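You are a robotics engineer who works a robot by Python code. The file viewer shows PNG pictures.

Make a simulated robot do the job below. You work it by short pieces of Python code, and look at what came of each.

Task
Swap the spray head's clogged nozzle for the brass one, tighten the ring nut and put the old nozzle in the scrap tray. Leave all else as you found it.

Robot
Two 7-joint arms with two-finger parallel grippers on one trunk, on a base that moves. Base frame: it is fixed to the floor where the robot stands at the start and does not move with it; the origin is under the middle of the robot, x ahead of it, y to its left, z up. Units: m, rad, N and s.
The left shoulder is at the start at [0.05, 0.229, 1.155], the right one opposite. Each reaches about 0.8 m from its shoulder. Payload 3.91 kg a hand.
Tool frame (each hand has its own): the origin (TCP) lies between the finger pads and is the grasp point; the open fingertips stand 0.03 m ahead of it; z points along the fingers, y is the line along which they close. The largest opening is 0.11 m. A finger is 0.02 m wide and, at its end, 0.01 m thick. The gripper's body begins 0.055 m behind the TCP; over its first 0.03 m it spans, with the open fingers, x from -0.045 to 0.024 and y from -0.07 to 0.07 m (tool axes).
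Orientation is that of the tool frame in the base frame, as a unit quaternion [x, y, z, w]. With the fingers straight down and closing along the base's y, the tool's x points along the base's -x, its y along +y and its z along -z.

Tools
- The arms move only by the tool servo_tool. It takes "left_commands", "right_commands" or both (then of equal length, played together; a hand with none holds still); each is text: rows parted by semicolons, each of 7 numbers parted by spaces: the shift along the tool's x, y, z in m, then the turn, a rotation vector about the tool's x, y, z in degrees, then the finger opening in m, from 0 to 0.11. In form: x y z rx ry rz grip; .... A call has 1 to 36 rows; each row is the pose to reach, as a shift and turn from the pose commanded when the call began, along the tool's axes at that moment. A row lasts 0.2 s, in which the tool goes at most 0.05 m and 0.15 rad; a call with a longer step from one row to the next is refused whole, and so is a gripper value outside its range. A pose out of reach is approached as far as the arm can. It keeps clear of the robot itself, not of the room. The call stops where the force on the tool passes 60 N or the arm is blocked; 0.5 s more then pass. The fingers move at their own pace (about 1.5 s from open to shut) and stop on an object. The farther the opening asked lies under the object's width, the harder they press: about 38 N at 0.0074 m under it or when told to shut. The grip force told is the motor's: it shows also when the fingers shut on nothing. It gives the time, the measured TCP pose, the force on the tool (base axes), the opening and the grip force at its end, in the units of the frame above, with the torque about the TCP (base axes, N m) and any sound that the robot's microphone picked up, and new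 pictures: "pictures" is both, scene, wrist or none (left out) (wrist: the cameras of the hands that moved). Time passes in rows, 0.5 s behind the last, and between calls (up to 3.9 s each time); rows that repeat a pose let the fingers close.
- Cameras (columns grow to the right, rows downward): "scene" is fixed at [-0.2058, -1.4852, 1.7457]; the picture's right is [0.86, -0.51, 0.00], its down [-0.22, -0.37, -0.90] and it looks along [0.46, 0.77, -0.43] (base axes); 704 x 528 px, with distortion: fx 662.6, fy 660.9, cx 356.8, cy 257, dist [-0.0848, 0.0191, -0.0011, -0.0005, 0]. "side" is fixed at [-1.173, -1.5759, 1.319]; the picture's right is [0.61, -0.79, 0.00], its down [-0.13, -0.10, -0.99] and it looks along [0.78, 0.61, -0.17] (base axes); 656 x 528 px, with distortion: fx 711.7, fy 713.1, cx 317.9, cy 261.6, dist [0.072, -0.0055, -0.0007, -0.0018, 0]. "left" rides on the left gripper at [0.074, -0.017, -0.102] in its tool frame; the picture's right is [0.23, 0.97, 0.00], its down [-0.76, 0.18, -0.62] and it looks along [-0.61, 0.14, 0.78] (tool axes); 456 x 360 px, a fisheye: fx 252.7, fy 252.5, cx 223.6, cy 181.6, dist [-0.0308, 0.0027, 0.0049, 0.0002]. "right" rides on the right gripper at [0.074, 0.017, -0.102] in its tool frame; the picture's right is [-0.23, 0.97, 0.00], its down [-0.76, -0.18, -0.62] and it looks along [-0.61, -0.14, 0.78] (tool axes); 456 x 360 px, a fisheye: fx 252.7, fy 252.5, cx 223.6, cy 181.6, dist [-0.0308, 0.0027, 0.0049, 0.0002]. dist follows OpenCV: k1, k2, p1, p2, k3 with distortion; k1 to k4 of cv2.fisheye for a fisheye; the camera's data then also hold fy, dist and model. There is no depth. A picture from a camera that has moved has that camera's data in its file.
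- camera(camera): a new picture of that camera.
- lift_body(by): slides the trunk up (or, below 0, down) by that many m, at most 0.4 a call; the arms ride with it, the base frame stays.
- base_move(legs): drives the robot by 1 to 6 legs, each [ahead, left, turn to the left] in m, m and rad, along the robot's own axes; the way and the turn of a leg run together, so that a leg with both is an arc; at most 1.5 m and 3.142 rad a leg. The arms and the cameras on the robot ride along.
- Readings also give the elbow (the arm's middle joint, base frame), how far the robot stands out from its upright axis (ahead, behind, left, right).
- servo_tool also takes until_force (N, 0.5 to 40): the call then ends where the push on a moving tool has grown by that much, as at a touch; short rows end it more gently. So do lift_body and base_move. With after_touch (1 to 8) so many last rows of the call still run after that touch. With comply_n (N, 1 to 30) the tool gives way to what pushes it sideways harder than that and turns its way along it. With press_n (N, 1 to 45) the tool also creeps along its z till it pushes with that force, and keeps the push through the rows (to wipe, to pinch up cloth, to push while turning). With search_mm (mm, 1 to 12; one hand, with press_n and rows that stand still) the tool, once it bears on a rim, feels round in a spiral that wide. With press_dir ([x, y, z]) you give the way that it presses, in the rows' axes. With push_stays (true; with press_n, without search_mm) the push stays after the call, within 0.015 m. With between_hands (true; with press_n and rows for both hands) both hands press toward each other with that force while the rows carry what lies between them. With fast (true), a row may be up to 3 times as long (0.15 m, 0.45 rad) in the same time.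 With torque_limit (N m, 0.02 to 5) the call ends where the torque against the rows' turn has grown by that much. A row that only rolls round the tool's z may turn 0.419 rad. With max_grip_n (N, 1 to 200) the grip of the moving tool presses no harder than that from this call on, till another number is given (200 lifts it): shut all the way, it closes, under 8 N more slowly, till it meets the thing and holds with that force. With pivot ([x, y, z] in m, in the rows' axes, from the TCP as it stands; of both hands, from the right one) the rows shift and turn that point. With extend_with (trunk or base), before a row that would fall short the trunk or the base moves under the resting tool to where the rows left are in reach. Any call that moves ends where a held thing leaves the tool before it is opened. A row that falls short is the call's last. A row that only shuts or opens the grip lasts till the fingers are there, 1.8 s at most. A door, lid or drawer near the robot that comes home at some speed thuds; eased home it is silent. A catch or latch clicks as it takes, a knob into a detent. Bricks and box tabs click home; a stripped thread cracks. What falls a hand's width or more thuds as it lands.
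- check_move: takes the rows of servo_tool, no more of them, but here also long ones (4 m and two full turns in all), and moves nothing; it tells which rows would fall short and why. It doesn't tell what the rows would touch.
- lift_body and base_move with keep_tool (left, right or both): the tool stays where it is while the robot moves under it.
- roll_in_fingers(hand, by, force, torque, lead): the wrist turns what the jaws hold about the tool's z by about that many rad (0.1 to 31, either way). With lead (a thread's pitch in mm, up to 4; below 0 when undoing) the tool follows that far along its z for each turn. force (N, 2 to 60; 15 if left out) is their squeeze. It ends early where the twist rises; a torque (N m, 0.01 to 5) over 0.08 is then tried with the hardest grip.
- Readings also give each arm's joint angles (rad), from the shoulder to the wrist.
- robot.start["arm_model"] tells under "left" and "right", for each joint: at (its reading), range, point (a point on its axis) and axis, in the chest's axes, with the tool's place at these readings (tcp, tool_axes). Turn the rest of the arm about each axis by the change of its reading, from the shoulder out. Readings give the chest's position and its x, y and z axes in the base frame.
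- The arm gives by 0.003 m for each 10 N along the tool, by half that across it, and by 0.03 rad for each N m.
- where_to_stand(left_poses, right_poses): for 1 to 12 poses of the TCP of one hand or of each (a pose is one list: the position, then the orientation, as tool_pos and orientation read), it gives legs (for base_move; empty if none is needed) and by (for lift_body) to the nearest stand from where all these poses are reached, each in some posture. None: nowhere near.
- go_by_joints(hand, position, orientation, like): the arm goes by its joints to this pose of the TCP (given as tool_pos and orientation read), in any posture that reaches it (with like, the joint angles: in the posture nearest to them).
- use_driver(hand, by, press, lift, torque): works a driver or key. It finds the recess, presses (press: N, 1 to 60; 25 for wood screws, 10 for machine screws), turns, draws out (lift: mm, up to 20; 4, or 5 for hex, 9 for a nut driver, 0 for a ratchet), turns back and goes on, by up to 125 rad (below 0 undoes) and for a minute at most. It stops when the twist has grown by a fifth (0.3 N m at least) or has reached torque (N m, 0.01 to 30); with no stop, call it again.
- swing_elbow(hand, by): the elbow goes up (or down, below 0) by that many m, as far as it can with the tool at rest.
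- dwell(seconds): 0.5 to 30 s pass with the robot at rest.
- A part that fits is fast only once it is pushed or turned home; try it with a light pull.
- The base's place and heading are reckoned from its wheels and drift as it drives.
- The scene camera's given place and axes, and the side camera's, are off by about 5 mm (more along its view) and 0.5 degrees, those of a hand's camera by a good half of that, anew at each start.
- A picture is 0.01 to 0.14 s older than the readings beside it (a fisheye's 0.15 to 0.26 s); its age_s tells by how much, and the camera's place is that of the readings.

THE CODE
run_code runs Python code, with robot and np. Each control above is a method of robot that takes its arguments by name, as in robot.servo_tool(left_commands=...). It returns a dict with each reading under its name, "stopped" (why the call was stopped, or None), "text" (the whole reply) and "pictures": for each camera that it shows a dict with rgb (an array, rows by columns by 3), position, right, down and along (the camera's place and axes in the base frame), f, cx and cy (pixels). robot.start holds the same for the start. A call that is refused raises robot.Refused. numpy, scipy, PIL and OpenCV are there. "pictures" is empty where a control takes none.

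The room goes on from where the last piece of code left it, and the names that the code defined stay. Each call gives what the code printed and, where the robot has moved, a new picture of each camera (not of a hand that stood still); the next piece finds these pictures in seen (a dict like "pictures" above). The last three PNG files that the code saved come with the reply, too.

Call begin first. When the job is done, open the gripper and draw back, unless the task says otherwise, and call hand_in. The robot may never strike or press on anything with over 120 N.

Request:
begin()

```text
The code runs in /workdir/runs/start0.
t: 0.0
left_tool_pos: [0.4752, 0.1078, 1.1187]
left_orientation: [0.0, 1.0, 0.0, -0.001]
left_wrist_force: [0.2, 0.2, 0.0]
left_torque: [0.0, 0.03, 0.04]
left_gripper_width: 0.1101
left_grasp_force: 0.0
left_joint angles: [1.861, 0.483, -1.491, 1.524, -1.319, 1.794, -2.063]
left_elbow: [0.3222, 0.3554, 1.2348]
right_tool_pos: [0.366, -0.1979, 1.0611]
right_orientation: [0.0, 1.0, 0.0, 0.0]
right_wrist_force: [-0.3, 0.3, -0.1]
right_torque: [0.02, 0.0, 0.0]
right_gripper_width: 0.11
right_grasp_force: 0.0
right_joint angles: [1.363, 0.846, -0.981, 2.126, -1.456, 2.011, -1.878]
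right_elbow: [0.2647, -0.4501, 1.1209]
trunk travel left (down, up): [-0.375, 0.128]
robot x, y, heading: [0.0014, -0.0029, 0.001]
stands out: [0.522, 0.295, 0.419, 0.52]
chest position: [0.0004, 0.0003, 1.1548]
chest axes: [[1.0, 0.0, 0.0], [0.0, 1.0, 0.0], [0.0, 0.0, 1.0]]
at 0 s; pictures: scene, right, left, side
```

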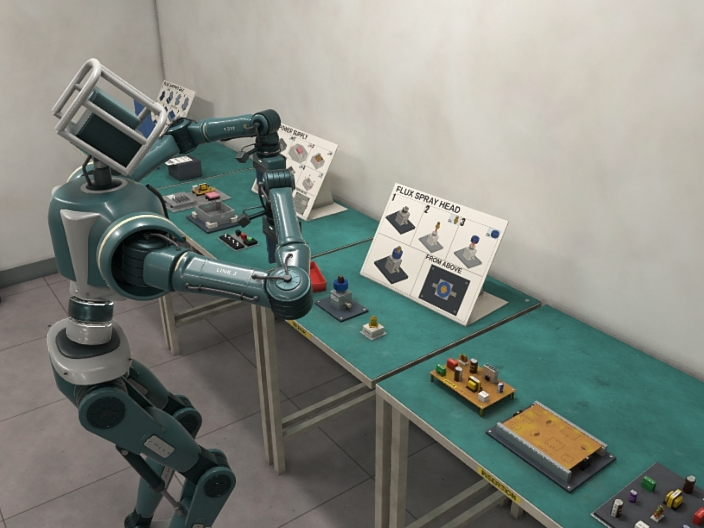

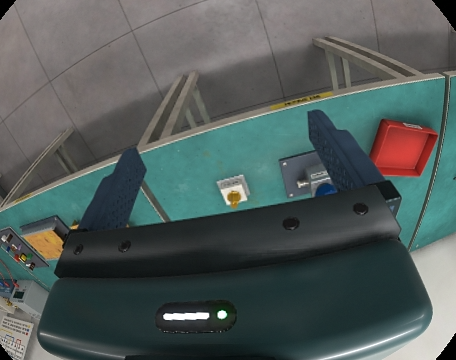

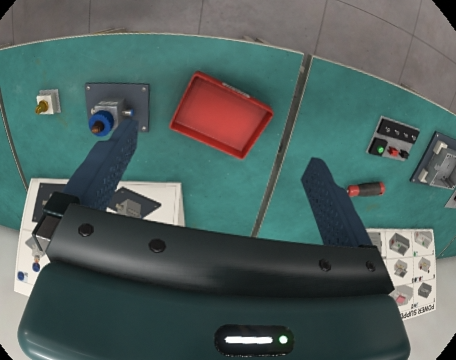

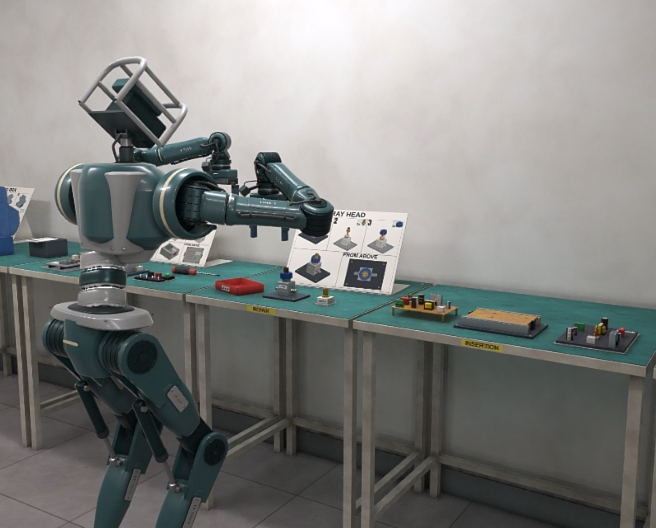

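```python
from PIL import Image
import cv2, json
print(robot.start.keys())
P=robot.start['pictures']
for k,v in P.items():
    print(k,{a:(b if a!='rgb' else b.shape) for a,b in v.items()})
def crop(img,box,s,name):
    im=Image.fromarray(img).crop(box); im=im.resize((im.width*s,im.height*s),Image.LANCZOS); im.save(name)
crop(P['scene']['rgb'],(300,170,520,350),5,'a.png')
crop(P['side']['rgb'],(205,195,415,320),5,'b.png')
crop(P['left']['rgb'],(20,60,280,280),4,'c.png')
print(robot.start['arm_model'])
```

```text
dict_keys(['stopped', 'text', 't', 'left_tool_pos', 'left_orientation', 'left_wrist_force', 'left_torque', 'left_gripper_width', 'left_grasp_force', 'left_joint angles', 'left_elbow', 'right_tool_pos', 'right_orientation', 'right_wrist_force', 'right_torque', 'right_gripper_width', 'right_grasp_force', 'right_joint angles', 'right_elbow', 'trunk travel left (down, up)', 'robot x, y, heading', 'stands out', 'chest position', 'chest axes', 'pictures', 'arm_model'])
scene {'position': array([-0.2058, -1.4852,  1.7457]), 'right': array([ 0.8576, -0.5143,  0.    ]), 'down': array([-0.221 , -0.3686, -0.9029]), 'along': array([ 0.4643,  0.7744, -0.4298]), 'f': 662.6, 'cx': 356.8, 'cy': 257.0, 'fy': 660.9, 'dist': array([-0.0848,  0.0191, -0.0011, -0.0005,  0.    ]), 'model': 'radial', 'age_s': 0.034, 'rgb': (528, 704, 3)}
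right {'position': array([ 0.2931, -0.1794,  1.1639]), 'right': array([0.2266, 0.974 , 0.0018]), 'down': array([ 0.7606, -0.1781,  0.6243]), 'along': array([ 0.6084, -0.14  , -0.7812]), 'f': 252.7, 'cx': 223.6, 'cy': 181.6, 'fy': 252.5, 'dist': array([-0.0308,  0.0027,  0.0049,  0.0002]), 'model': 'fisheye', 'age_s': 0.184, 'rgb': (360, 456, 3)}
left {'position': array([0.4019, 0.0892, 1.2206]), 'right': array([-2.284e-01,  9.735e-01,  2.000e-04]), 'down': array([0.7606, 0.1783, 0.6242]), 'along': array([ 0.6077,  0.1427, -0.7812]), 'f': 252.7, 'cx': 223.6, 'cy': 181.6, 'fy': 252.5, 'dist': array([-0.0308,  0.0027,  0.0049,  0.0002]), 'model': 'fisheye', 'age_s': 0.233, 'rgb': (360, 456, 3)}
side {'position': array([-1.173 , -1.5759,  1.319 ]), 'right': array([ 0.6139, -0.7894,  0.    ]), 'down': array([-0.1308, -0.1017, -0.9862]), 'along': array([ 0.7785,  0.6054, -0.1657]), 'f': 711.7, 'cx': 317.9, 'cy': 261.6, 'fy': 713.1, 'dist': array([ 0.072 , -0.0055, -0.0007, -0.0018,  0.    ]), 'model': 'radial', 'age_s': 0.029, 'rgb': (528, 656, 3)}
{'left': {'at': [1.86, 0.48293, -1.48999, 1.52297, -1.31999, 1.79367, -2.06246], 'range': [[-1.15192, 2.96706], [-0.40143, 2.56563], [-2.56563, 2.56563], [0.03491, 2.51327], [-2.86234, 2.86234], [-2.00713, 2.00713], [-3.00197, 3.00197]], 'point': [[0.05, 0.1646, 0.0], [0.05, 0.229, 0.0], [0.1289, 0.2722, 0.0235], [0.3216, 0.3553, 0.0825], [0.3824, 0.2829, 0.1085], [0.4764, 0.1076, 0.1537], [0.4764, 0.1076, 0.0987]], 'axis': [[0.0, -1.0, 0.0], [-0.2851, 0.0, 0.9585], [-0.8489, -0.4644, -0.2525], [0.3201, -0.0716, -0.9447], [-0.4608, 0.8595, -0.2213], [0.8813, 0.4725, 0.0001], [-0.0002, 0.0002, 1.0]], 'slides': [False, False, False, False, False, False, False], 'tcp': [0.4764, 0.1076, -0.0363], 'tool_axes': [[-1.0, -0.0004, -0.0002],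 [-0.0004, 1.0, -0.0002], [0.0002, -0.0002, -1.0]]}, 'right': {'at': [1.3638, 0.84701, -0.9814, 2.12564, -1.45613, 2.00992, -1.87797], 'range': [[-1.15192, 2.96706], [-0.40143, 2.56563], [-2.56563, 2.56563], [0.03491, 2.51327], [-2.86234, 2.86234], [-2.00713, 2.00713], [-3.00197, 3.00197]], 'point': [[0.05, -0.1646, 0.0], [0.05, -0.229, 0.0], [0.1103, -0.2987, -0.0127], [0.2654, -0.4503, -0.0339], [0.3103, -0.3744, 0.009], [0.3662, -0.1984, 0.0958], [0.3662, -0.1984, 0.0408]], 'axis': [[0.0, -1.0, 0.0], [-0.2055, 0.0, -0.9786], [0.648, -0.7494, -0.1361], [-0.2368, -0.3681, 0.8992], [0.2739, 0.8627, 0.4252], [-0.9531, 0.3026, 0.0], [0.0, 0.0, -1.0]], 'slides': [False, False, False, False, False, False, False], 'tcp': [0.3662, -0.1984, -0.0942], 'tool_axes': [[-1.0, 0.0002, 0.0], [0.0002, 1.0, 0.0], [0.0, 0.0, -1.0]]}}
at 0 s; pictures: a.png, b.png, c.png
```

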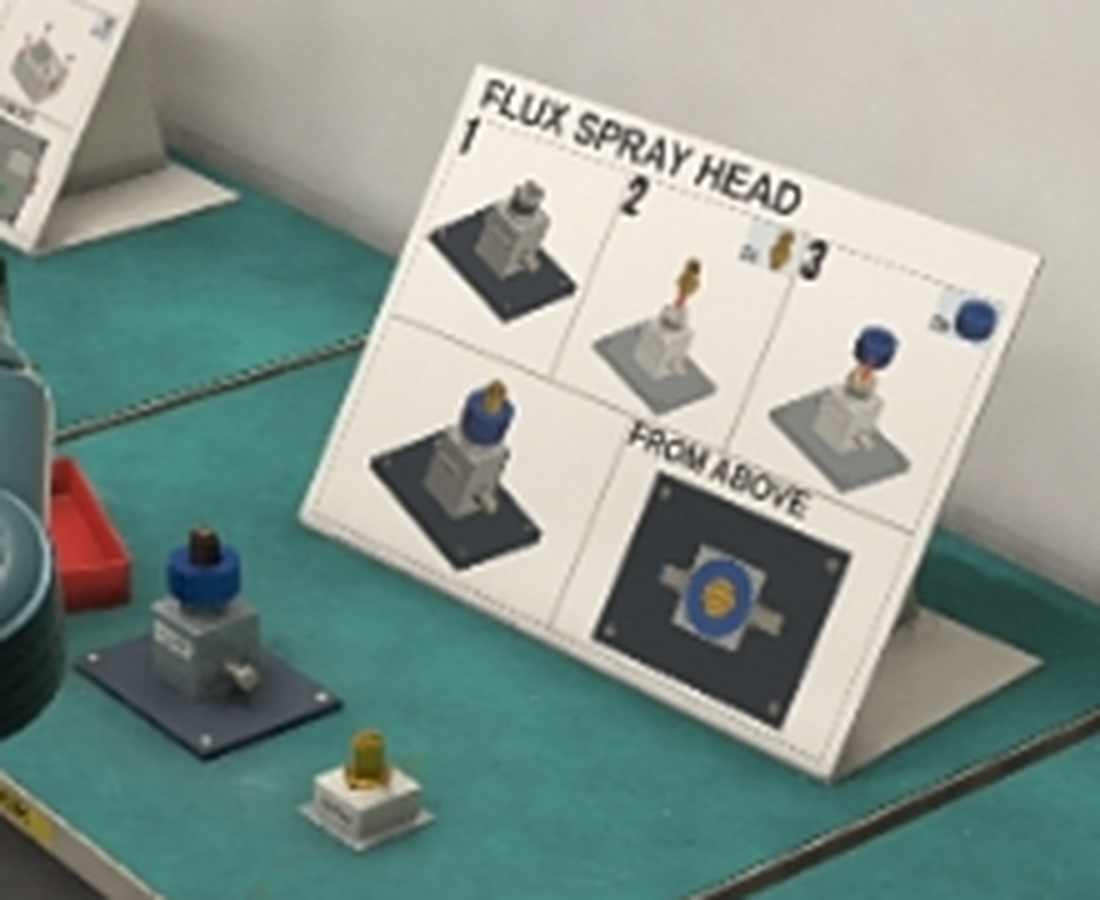

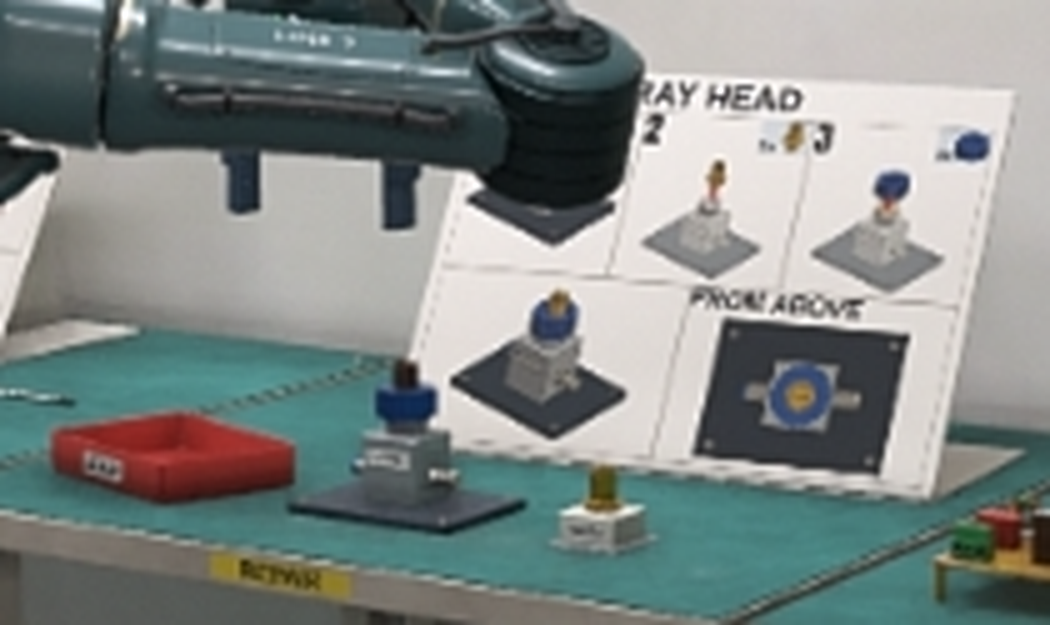

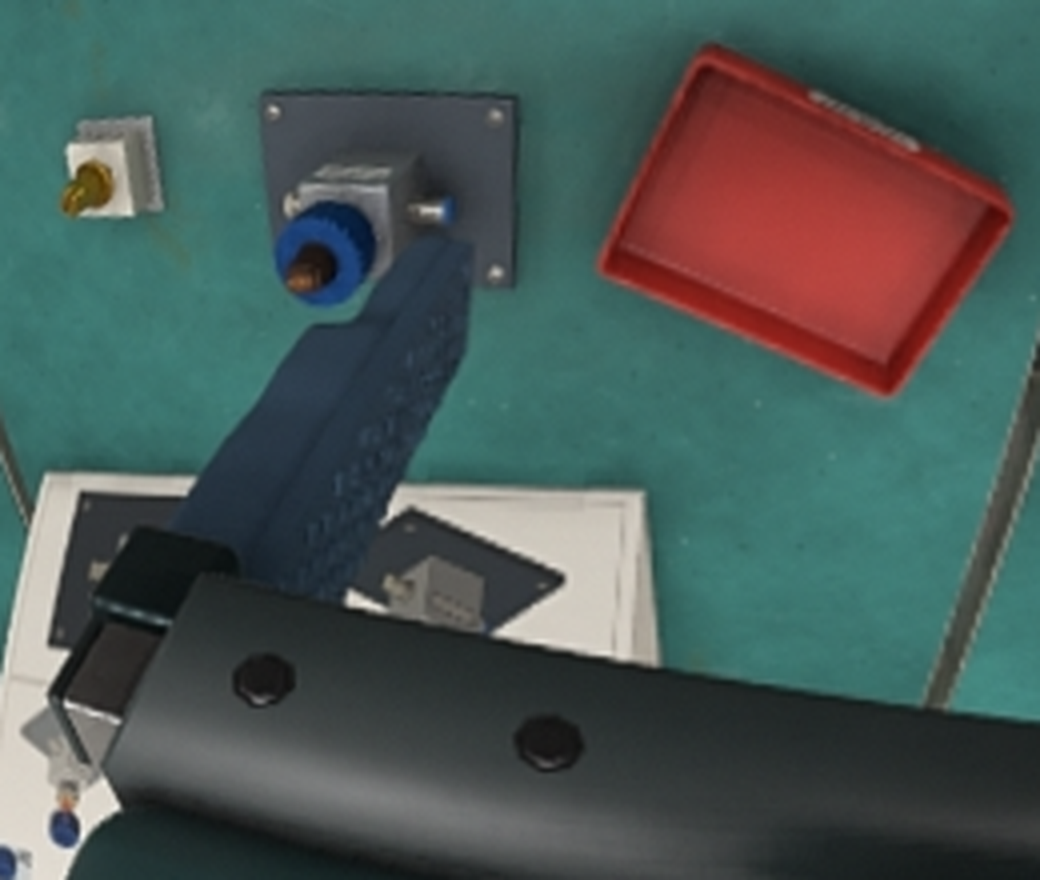

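```python
from scipy.spatial.transform import Rotation as R
def ray(c,u,v):
    K=np.array([[c['f'],0,c['cx']],[0,c['fy'],c['cy']],[0,0,1]])
    p=np.array([[[u,v]]],float)
    if c['model']=='fisheye':
        n=cv2.fisheye.undistortPoints(p,K,np.array(c['dist'],float).reshape(4,1))[0,0]
    else:
        n=cv2.undistortPoints(p,K,np.array(c['dist'],float))[0,0]
    d=n[0]*np.array(c['right'])+n[1]*np.array(c['down'])+np.array(c['along'])
    return np.array(c['position']),d/np.linalg.norm(d)
def proj(c,X):
    X=np.atleast_2d(X).astype(float)
    M=np.array([c['right'],c['down'],c['along']])
    Y=(X-np.array(c['position']))@M.T
    K=np.array([[c['f'],0,c['cx']],[0,c['fy'],c['cy']],[0,0,1]])
    if c['model']=='fisheye':
        p,_=cv2.fisheye.projectPoints(Y.reshape(-1,1,3),np.zeros(3),np.zeros(3),K,np.array(c['dist'],float).reshape(4,1))
    else:
        p,_=cv2.projectPoints(Y.reshape(-1,1,3),np.zeros(3),np.zeros(3),K,np.array(c['dist'],float))
    return p.reshape(-1,2)
def tri(obs):
    A=np.zeros((3,3));b=np.zeros(3);rs=[]
    for c,u,v in obs:
        o,d=ray(c,u,v);M=np.eye(3)-np.outer(d,d);A+=M;b+=M@o;rs.append((o,M))
    X=np.linalg.solve(A,b)
    return X.round(4),[round(float(np.linalg.norm(M@(X-o))),4) for o,M in rs]
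def onz(c,u,v,z):
    o,d=ray(c,u,v);return (o+d*(z-o[2])/d[2]).round(4)
S,D,L,Rr=P['scene'],P['side'],P['left'],P['right']
def px(x,y,box,s): return (box[0]+(x+.5)/s-.5, box[1]+(y+.5)/s-.5)
a=lambda x,y:(S,*px(x,y,(300,170),5)); b=lambda x,y:(D,*px(x,y,(205,195),5)); c=lambda x,y:(L,*px(x,y,(20,60),4))
print('old tip',tri([a(203,530),b(405,362),c(300,280)]))
print('brass tip',tri([a(368,735),b(602,468),c(70,203),(Rr,234,203)]))
print('plate screw FR',tri([a(206,740),b(442,521),c(273,110)]))
print('plate screw FL',tri([a(93,658),c(496,116)]))
print('tray corner',tri([b(160,470),c(708,50)]))
crop(Rr['rgb'],(200,110,440,230),5,'a.png')
```

```text
old tip (array([ 0.5921, -0.0654,  0.9115]), [0.002, 0.002, 0.0022])
brass tip (array([ 0.5963, -0.2263,  0.8562]), [0.0061, 0.0036, 0.0041, 0.0111])
plate screw FR (array([ 0.56  , -0.1243,  0.8178]), [0.0012, 0.0014, 0.0006])
plate screw FL (array([ 0.5485, -0.014 ,  0.8208]), [0.0004, 0.0004])
tray corner (array([0.5015, 0.0702, 0.8358]), [0.0, 0.0])
at 0 s; pictures: a.png
```

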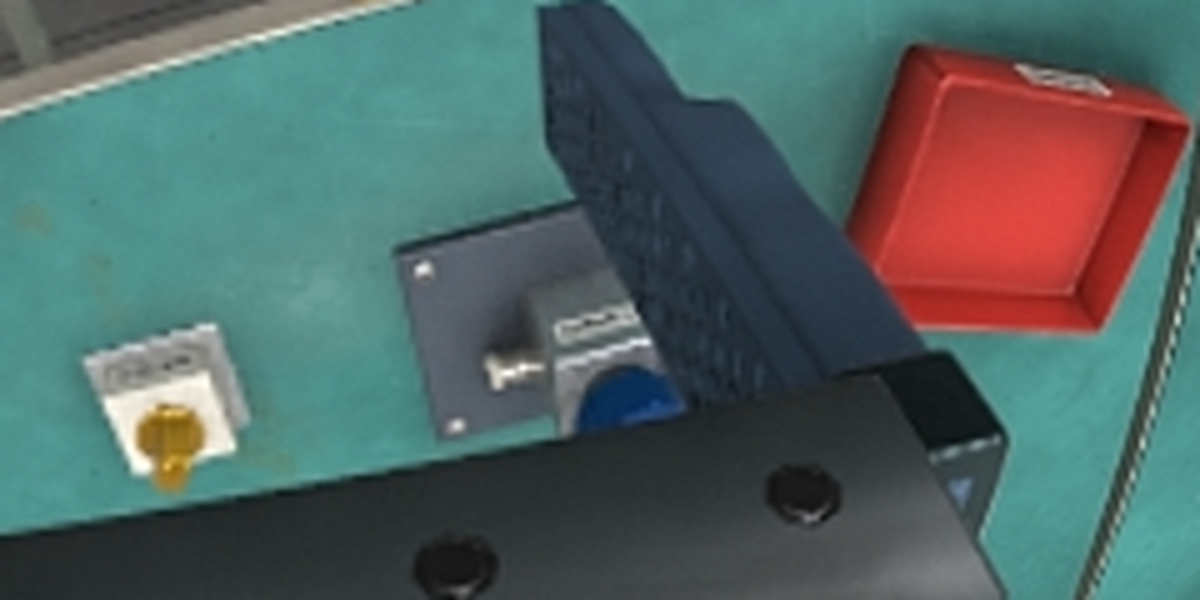

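```python
print('card TR',tri([a(1042,258),b(1015,92)]))
print('card BR',tri([a(832,778),b(932,497)]))
print('card BL',tri([a(302,520),c(643,490)]))
print('knee',tri([(S,212,481),(D,213,447)]))
print('table corner',tri([(S,373,381),(D,351,321)]))
for u,v in [(708,50),(1012,212),(890,395),(600,268)]:
    print(onz(*c(u,v),0.84))
qd=[0,1,0,0]
def qz(deg): return (R.from_euler('z',deg,degrees=True)*R.from_quat(qd)).as_quat().tolist()
r=robot.where_to_stand(left_poses=[[0.592,-0.065,0.89]+qz(d) for d in (0,-45,-90,45)]+[[0.592,-0.065,1.0]+qd],right_poses=[[0.592,-0.065,0.89]+qd,[0.596,-0.226,0.85]+qd,[0.57,0.11,0.88]+qd])
print(r['text'])
```

```text
card TR (array([ 0.9774, -0.2982,  1.0753]), [0.0024, 0.0024])
card BR (array([ 0.8317, -0.3281,  0.8145]), [0.001, 0.001])
card BL (array([0.7398, 0.0759, 0.8181]), [0.0024, 0.0024])
knee (array([ 0.1331, -0.188 ,  0.4813]), [0.0025, 0.0025])
table corner (array([ 0.4915, -0.4014,  0.8026]), [0.0034, 0.0034])
[0.5005 0.0704 0.84  ]
[0.5387 0.2039 0.84  ]
[0.6381 0.179  0.84  ]
[0.6028 0.0426 0.84  ]
legs: [[0.225, 0.0, 0.0]]
by: 0.0
at 0 s; pictures: scene, side
```

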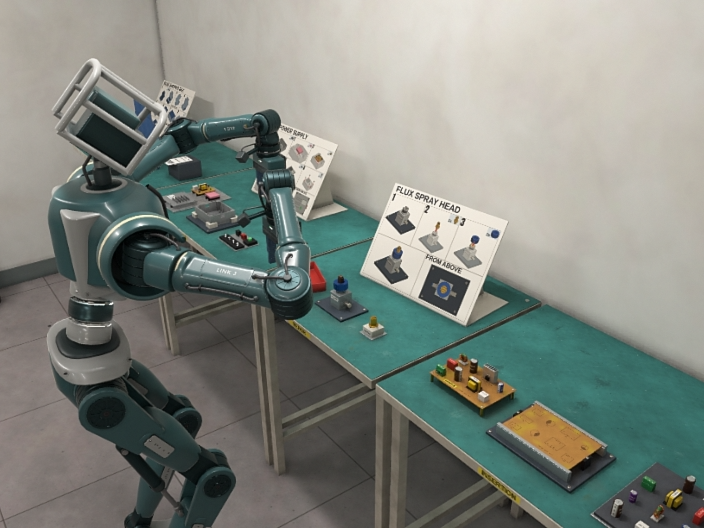

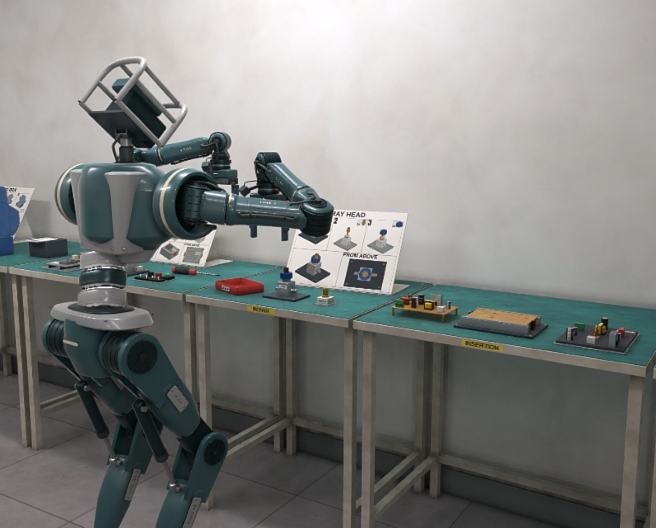

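```python
r=robot.base_move(legs=[[0.18,-0.03,0]])
print(r['text'])
```

```text
t: 1.8
left_tool_pos: [0.6579, 0.0786, 1.1197]
left_orientation: [0.001, 1.0, 0.0, -0.001]
left_wrist_force: [-0.5, 0.3, 0.5]
left_torque: [0.0, -0.01, 0.02]
left_gripper_width: 0.1101
left_grasp_force: 0.1
left_joint angles: [1.861, 0.483, -1.491, 1.524, -1.319, 1.794, -2.063]
left_elbow: [0.5026, 0.3219, 1.2381]
right_tool_pos: [0.548, -0.2284, 1.0608]
right_orientation: [0.001, 1.0, 0.0, 0.0]
right_wrist_force: [-0.1, -0.5, 0.5]
right_torque: [-0.03, -0.03, 0.03]
right_gripper_width: 0.11
right_grasp_force: 0.0
right_joint angles: [1.363, 0.846, -0.981, 2.126, -1.456, 2.011, -1.878]
right_elbow: [0.4466, -0.4805, 1.1247]
trunk travel left (down, up): [-0.375, 0.128]
robot x, y, heading: [0.1812, -0.0296, -0.005]
stands out: [0.523, 0.295, 0.418, 0.52]
chest position: [0.1815, -0.0287, 1.1558]
chest axes: [[1.0, -0.0012, -0.0004], [0.0012, 1.0, 0.0], [0.0004, 0.0, 1.0]]
at 2 s; pictures: scene, right, left, side
```

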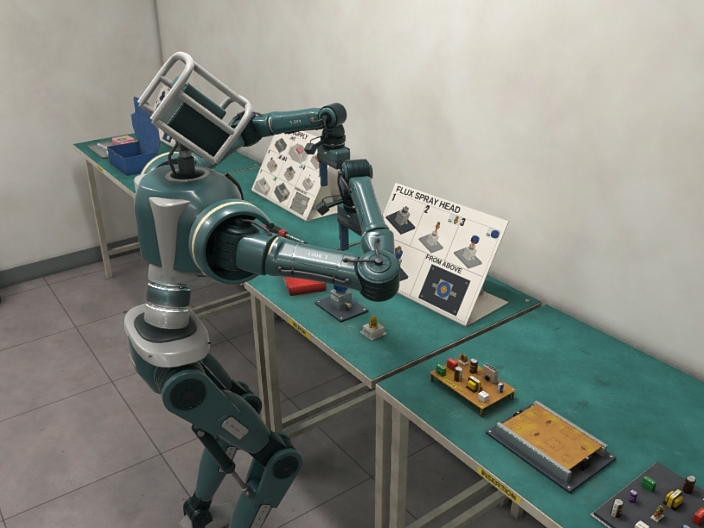

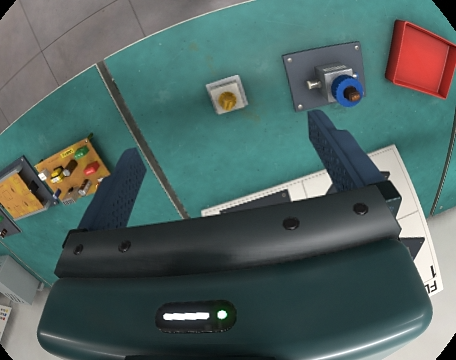

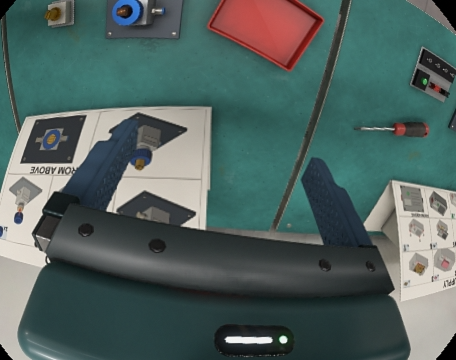

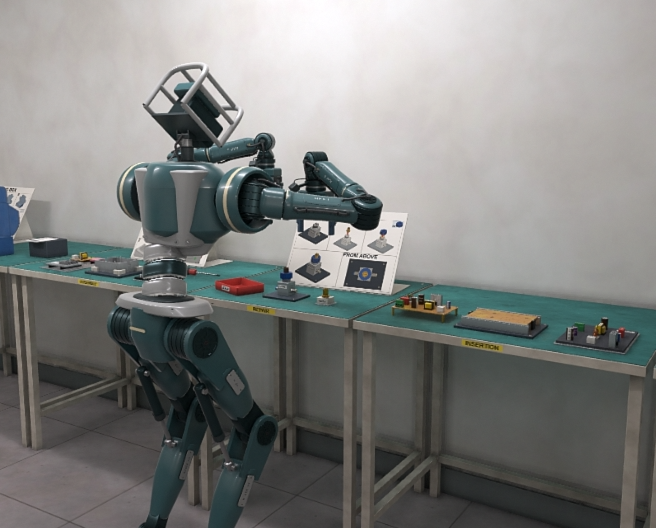

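```python
st={}
def upd(r):
    for k,v in r.items():
        if k not in('pictures',): st[k]=v
    return r
upd(r)
grip={'left':0.11,'right':0.11}
def pose(h): return np.array(st[h+'_tool_pos'],float),R.from_quat(st[h+'_orientation'])
def Q(yaw=0,pitch=0,roll=0):
    # yaw about base z; pitch about (yawed) y ; roll about (yawed) x ; from fingers-down
    return R.from_euler('ZYX',[yaw,pitch,roll],degrees=True)*R.from_quat([0,1,0,0])
def rows(h,p=None,q=None,g=None,step=0.03,rstep=0.12,n=None,hold=0):
    p0,q0=pose(h)
    p=p0 if p is None else np.array(p,float); q=q0 if q is None else q
    g=grip[h] if g is None else g
    d=q0.inv().apply(p-p0); rv=(q0.inv()*q).as_rotvec()
    if n is None: n=int(max(1,np.ceil(np.linalg.norm(d)/step),np.ceil(np.linalg.norm(rv)/rstep)))
    out=[]
    for i in list(range(1,n+1))+[n]*hold:
        out.append(' '.join('%.5f'%x for x in [*(d*i/n),*np.degrees(rv*i/n),g]))
    return out
def brief(h,r=None):
    p,q=pose(h); e=(q*R.from_quat([0,1,0,0]).inv()).as_euler('ZYX',degrees=True)
    print(h,'t',st['t'],'pos',p,'ypr',e.round(1),'F',st[h+'_wrist_force'],'T',st[h+'_torque'],'w',st[h+'_gripper_width'],'gf',st[h+'_grasp_force'],'stopped',st['stopped'])
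    for l in st['text'].split('\n'):
        k=l.split(':')[0]
        if not any(k.startswith(x) for x in('left_','right_','t','robot x','stands','chest')) or k.startswith('th') or k.startswith('to'): print('   |',l)
def move(h,p=None,q=None,g=None,step=0.03,rstep=0.12,n=None,hold=0,quiet=False,**kw):
    rs=rows(h,p,q,g,step,rstep,n,hold)
    if g is not None: grip[h]=g
    r=upd(robot.servo_tool(**{h+'_commands':'; '.join(rs)},**kw))
    if not quiet or r['stopped']: brief(h)
    return r
def rel(h,d,**kw): return move(h,pose(h)[0]+np.array(d),**kw)
def cam(n):
    return robot.camera(camera=n)['pictures'][n]
def zoom(c,X,half,s,name,marks=[]):
    u,v=proj(c,X)[0]; box=(int(u-half),int(v-half),int(u-half)+2*half,int(v-half)+2*half)
    im=Image.fromarray(c['rgb']).crop(box).resize((2*half*s,2*half*s),Image.BICUBIC)
    im=np.array(im)
    for m in marks:
        for pu,pv in proj(c,m):
            cv2.circle(im,(int((pu-box[0]+.5)*s),int((pv-box[1]+.5)*s)),2,(255,0,0),-1)
    Image.fromarray(im).save(name); print(name,'box',box,'s',s); return box
V={}
V['r0']=seen['right'];V['l0']=seen['left']
print('brass',tri([(V['r0'],228,104),(V['l0'],52,15)]),'old',tri([(V['r0'],356,97),(V['l0'],122,10)]))
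r=move('right',[0.585,-0.226,0.915],Q(0))
V['rb1']=cam('right')
zoom(V['rb1'],[0.596,-0.226,0.845],50,9,'a.png')
```

```text
brass (array([ 0.6038, -0.2348,  0.8245]), [0.0013, 0.0013]) old (array([ 0.5957, -0.0709,  0.8901]), [0.0012, 0.0012])
right t 3.4 pos [ 0.5851 -0.2242  0.9163] ypr [0.  0.1 0. ] F [1.1, 0.8, 0.8] T [-0.04, 0.01, -0.02] w 0.11 gf 0.1 stopped None
   | right joints allow a turn about the tool's z of: [5.061, -0.873]
a.png box (172, 78, 272, 178) s 9
at 3 s; pictures: scene, right, side, a.png
```

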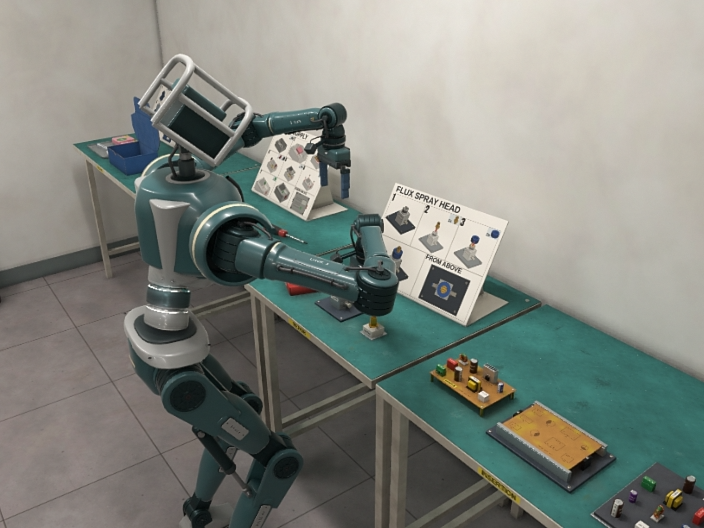

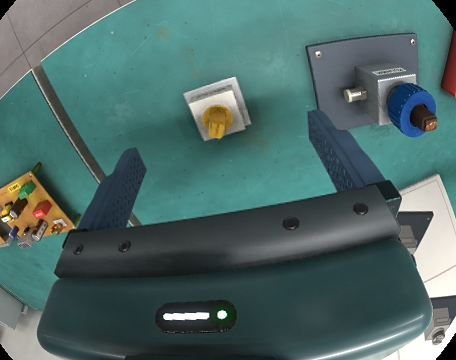

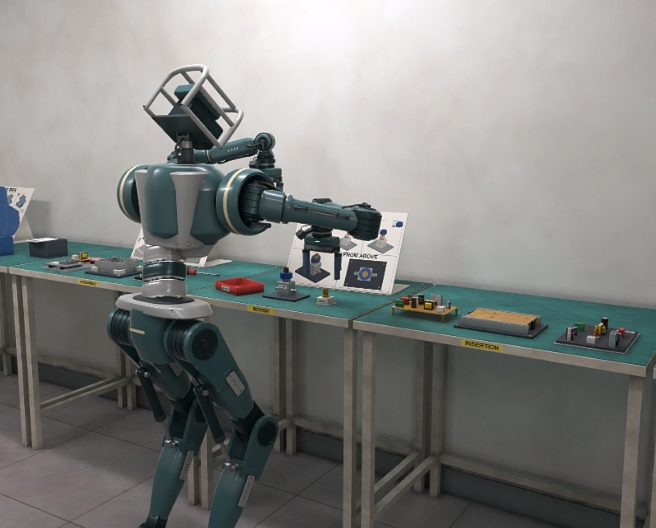

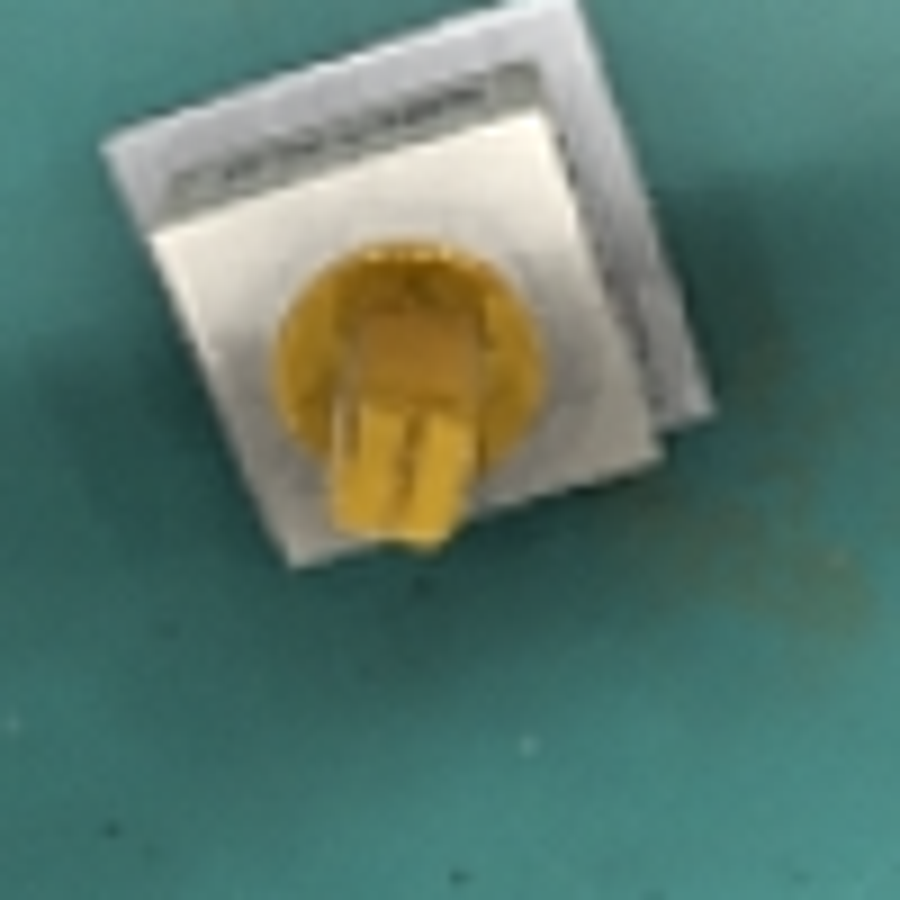

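```python
zoom(V['rb1'],[0.592,-0.065,0.885],50,9,'a.png')
r=move('right',[0.60,-0.226,0.97],Q(0),quiet=True)
r=move('right',[0.755,-0.225,0.955],Q(8,-35))
V['card1']=cam('right')
im=Image.fromarray(V['card1']['rgb']).rotate(180); im.crop((60,110,400,360)).resize((1360,1000),Image.BICUBIC).save('b.png')
```

```text
a.png box (382, 67, 482, 167) s 9
right t 5.9 pos [ 0.7529 -0.2271  0.9566] ypr [  8.3 -35.2   0. ] F [0.0, -0.9, -0.3] T [0.0, 0.01, 0.01] w 0.11 gf 0.0 stopped None
   | right joints allow a turn about the tool's z of: [5.934, -0.873]
at 6 s; pictures: scene, right, side, a.png, b.png
```

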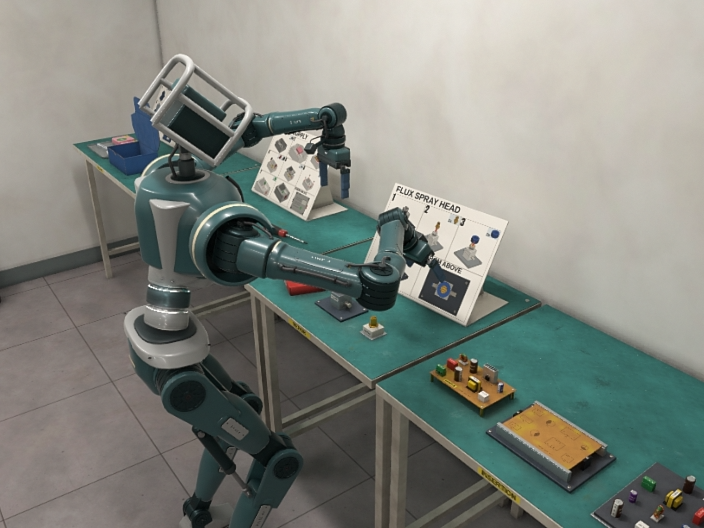

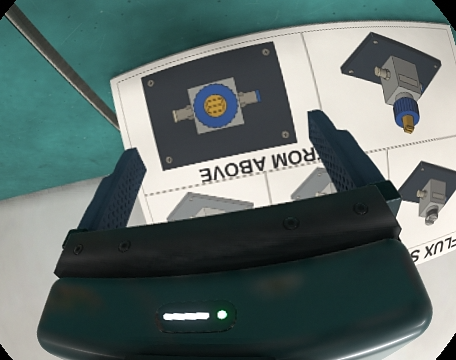

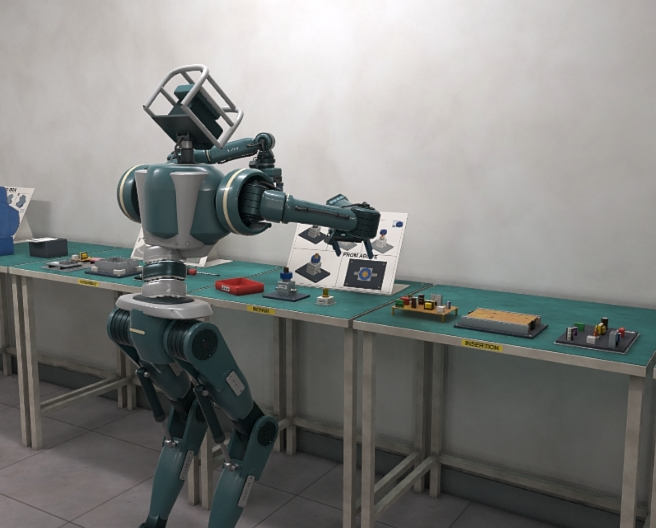

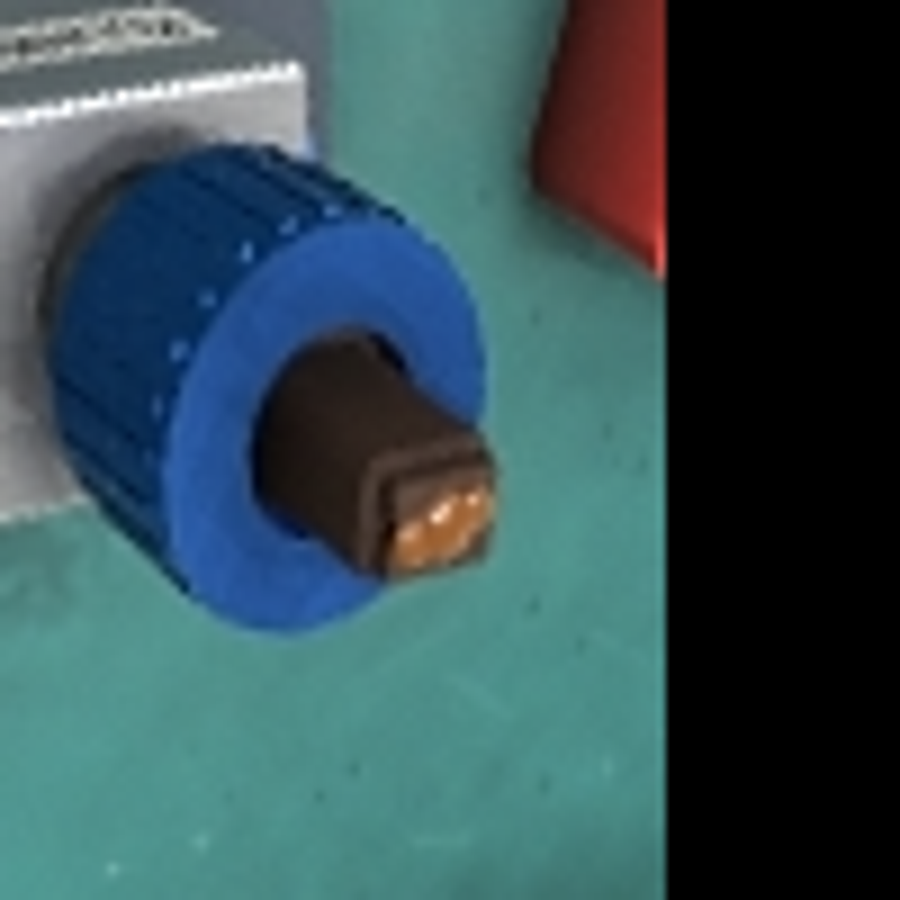

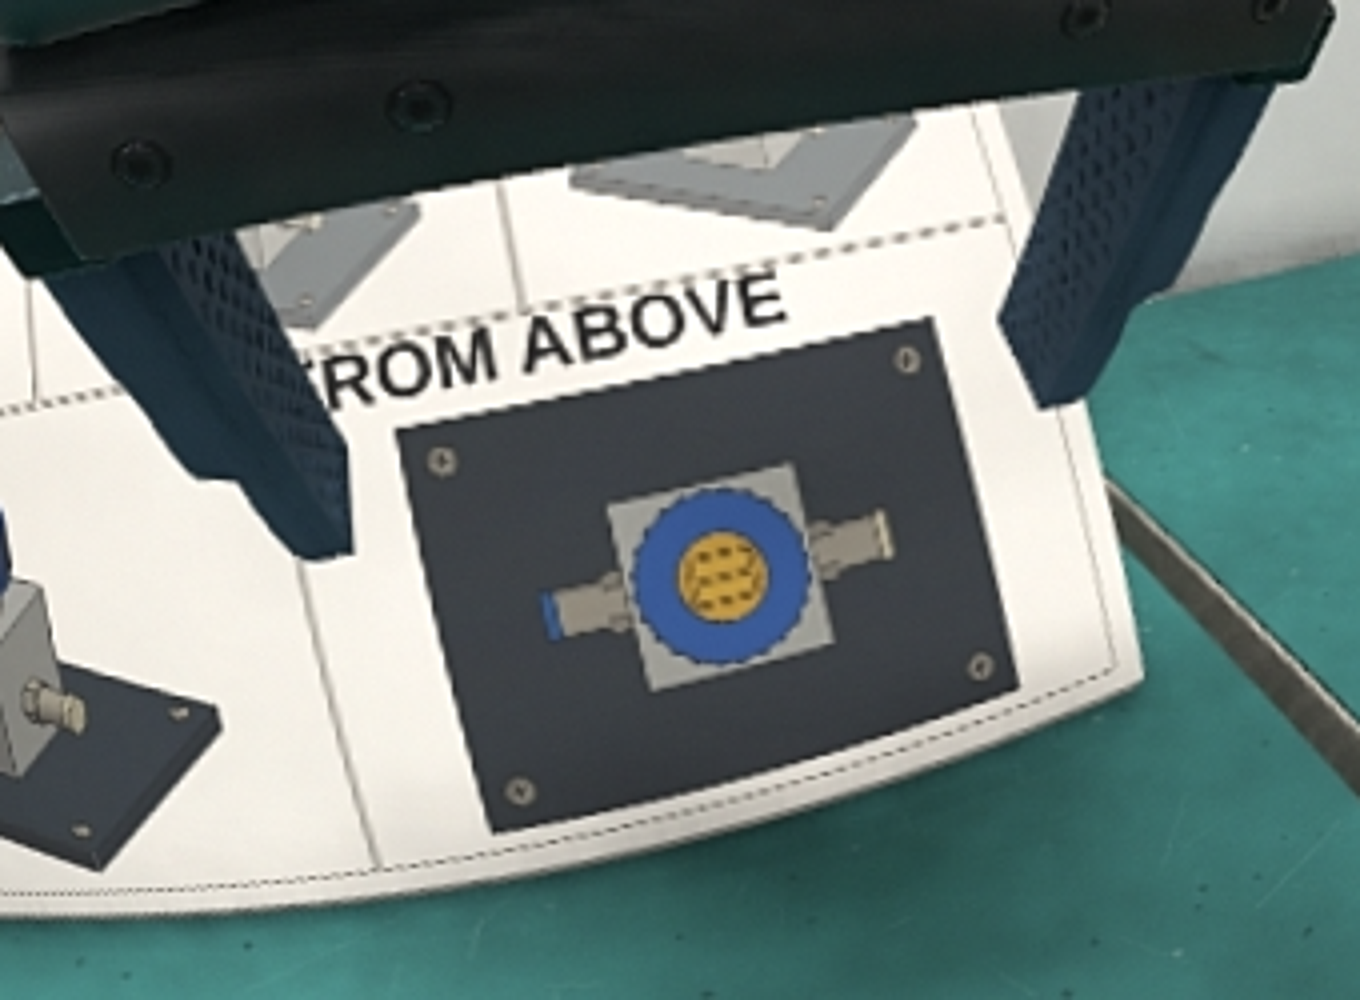

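```python
r=move('right',[0.80,-0.13,1.07],Q(10,-35))
V['card2']=cam('right')
im=Image.fromarray(V['card2']['rgb']).rotate(180); im.crop((60,110,400,360)).resize((1360,1000),Image.BICUBIC).save('b.png')
```

```text
right t 7.5 pos [ 0.8016 -0.1255  1.069 ] ypr [  9.8 -35.2  -0.1] F [0.0, 0.7, 0.1] T [-0.02, 0.0, -0.01] w 0.11 gf 0.0 stopped None
   | right joints allow a turn about the tool's z of: [5.76, -0.698]
at 7 s; pictures: scene, right, side, b.png
```

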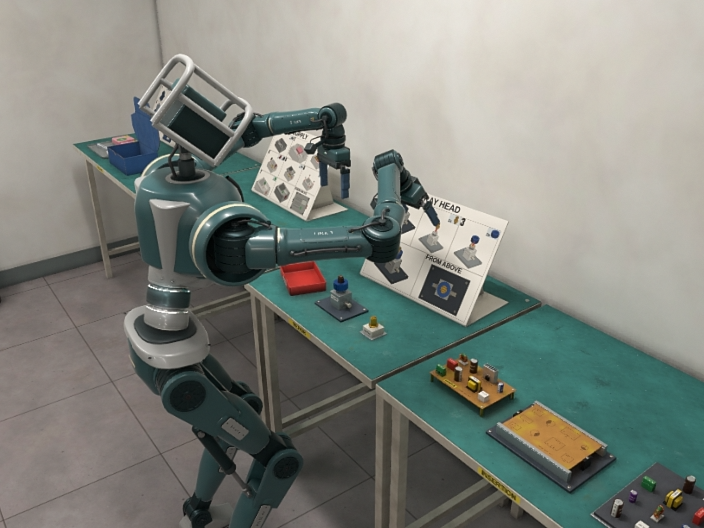

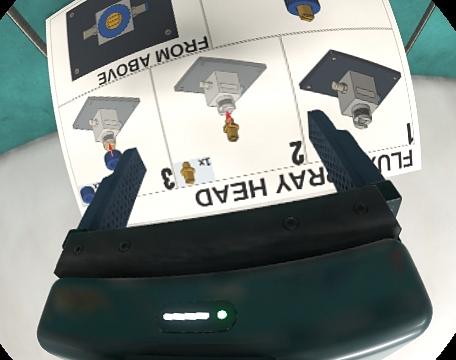

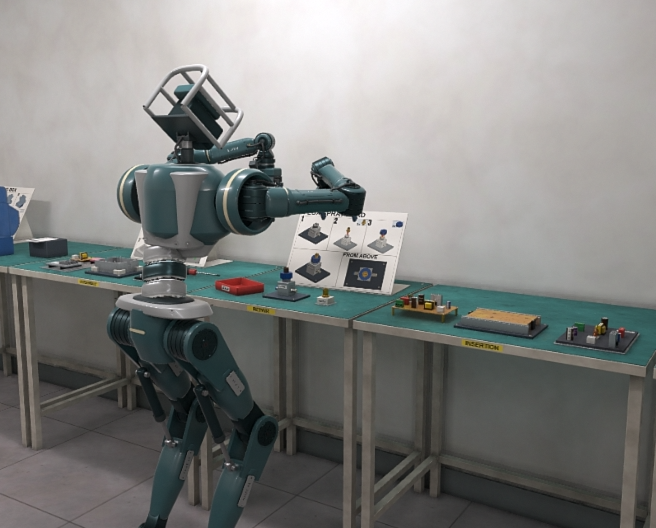

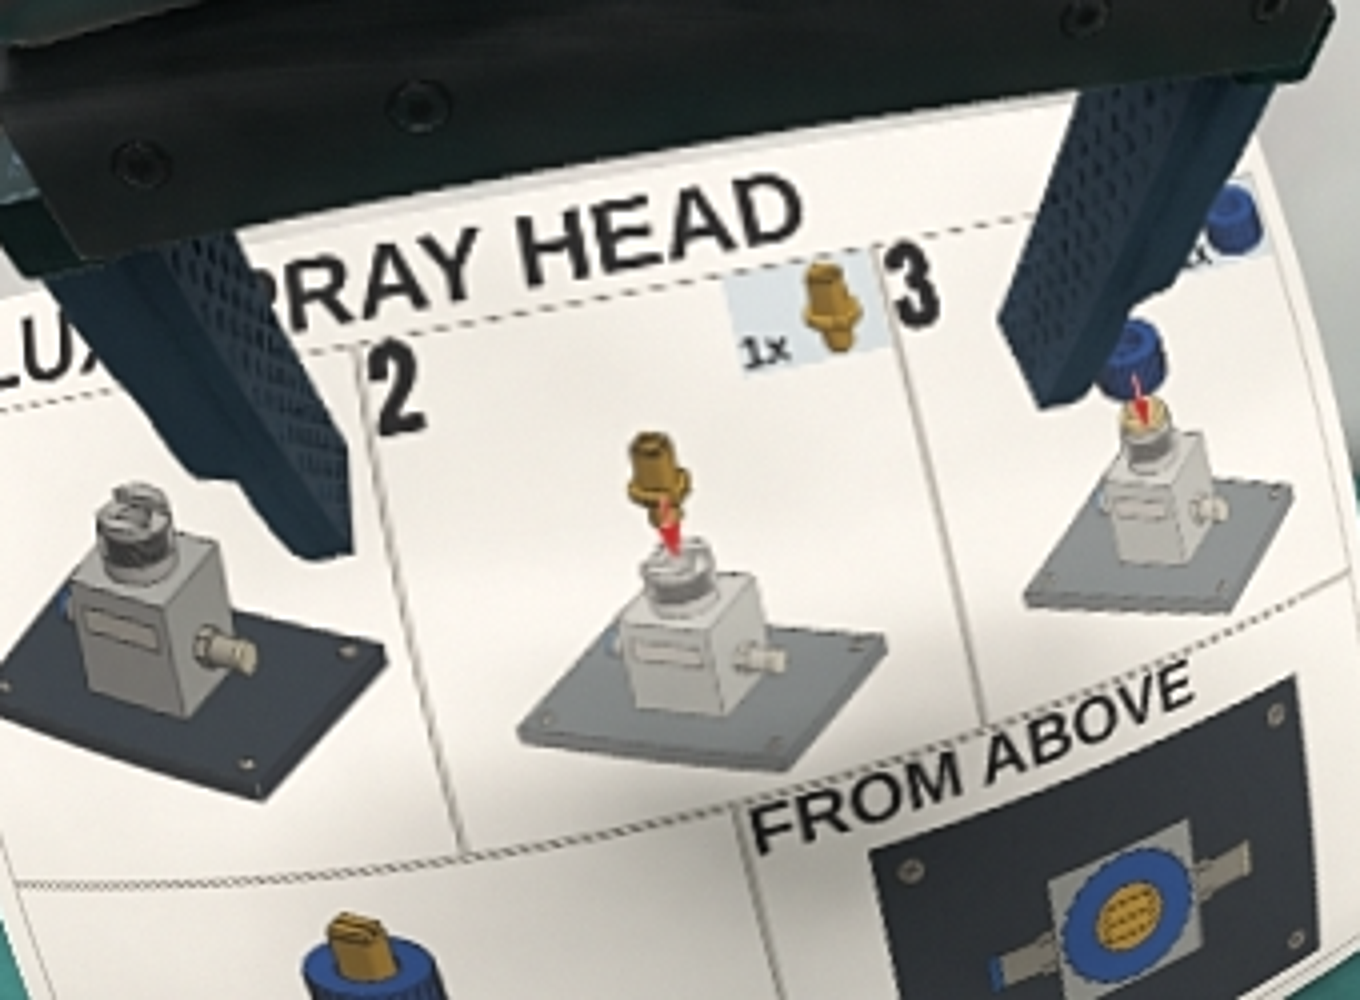

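```python
r=move('left',[0.60,0.20,1.08],Q(0))
r=move('right',[0.65,-0.10,1.04],Q(0,-10),quiet=True)
def goto(h,p,q=None,tol=0.0007,**kw):
    r=move(h,p,q,quiet=True,hold=1,**kw)
    for i in range(2):
        if np.linalg.norm(pose(h)[0]-np.array(p))<tol or r['stopped']: break
        r=move(h,p,q,quiet=True,hold=1)
    brief(h); return r
r=move('right',[0.592,-0.068,0.96],Q(0),hold=1)
r=upd(robot.dwell(seconds=1)); brief('right')
V['h1']=cam('right')
r=move('right',[0.592,-0.068,0.96],Q(-60),hold=1)
V['h2']=cam('right')
r=move('right',[0.592,-0.068,0.96],Q(40),hold=1)
V['h3']=cam('right')
for k,n in zip(['h1','h2','h3'],'abc'): zoom(V[k],[0.594,-0.068,0.85],90,6,n+'.png')
```

```text
left t 9.0 pos [0.6011 0.1988 1.0783] ypr [-0.1 -0.  -0.1] F [-0.1, 0.4, 0.0] T [-0.02, 0.03, -0.02] w 0.1101 gf 0.1 stopped None
   | left joints allow a turn about the tool's z of: [0.873, -5.236]
right t 12.2 pos [ 0.5898 -0.0697  0.9595] ypr [0.2 0.2 0.1] F [0.4, -0.3, 0.2] T [0.0, 0.0, -0.01] w 0.11 gf 0.2 stopped None
   | right joints allow a turn about the tool's z of: [4.712, -1.222]
right t 13.2 pos [ 0.5908 -0.0712  0.9587] ypr [0.2 0.2 0.1] F [-0.2, 0.3, 0.2] T [0.05, 0.02, -0.03] w 0.11 gf 0.1 stopped None
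right t 15.3 pos [ 0.5925 -0.066   0.9606] ypr [-60.2  -0.2  -0.3] F [-0.1, 0.8, -0.2] T [-0.03, 0.0, -0.02] w 0.11 gf 0.1 stopped None
   | right joints allow a turn about the tool's z of: [3.665, -2.269]
right t 18.6 pos [ 0.5909 -0.0702  0.9599] ypr [40.1 -0.2 -0.1] F [0.9, 0.0, 0.0] T [0.0, 0.01, -0.01] w 0.11 gf 0.0 stopped None
   | right joints allow a turn about the tool's z of: [5.411, -0.524]
a.png box (134, 11, 314, 191) s 6
b.png box (133, 11, 313, 191) s 6
c.png box (132, 9, 312, 189) s 6
at 19 s; pictures: scene, right, left, side, a.png, b.png, c.png
```

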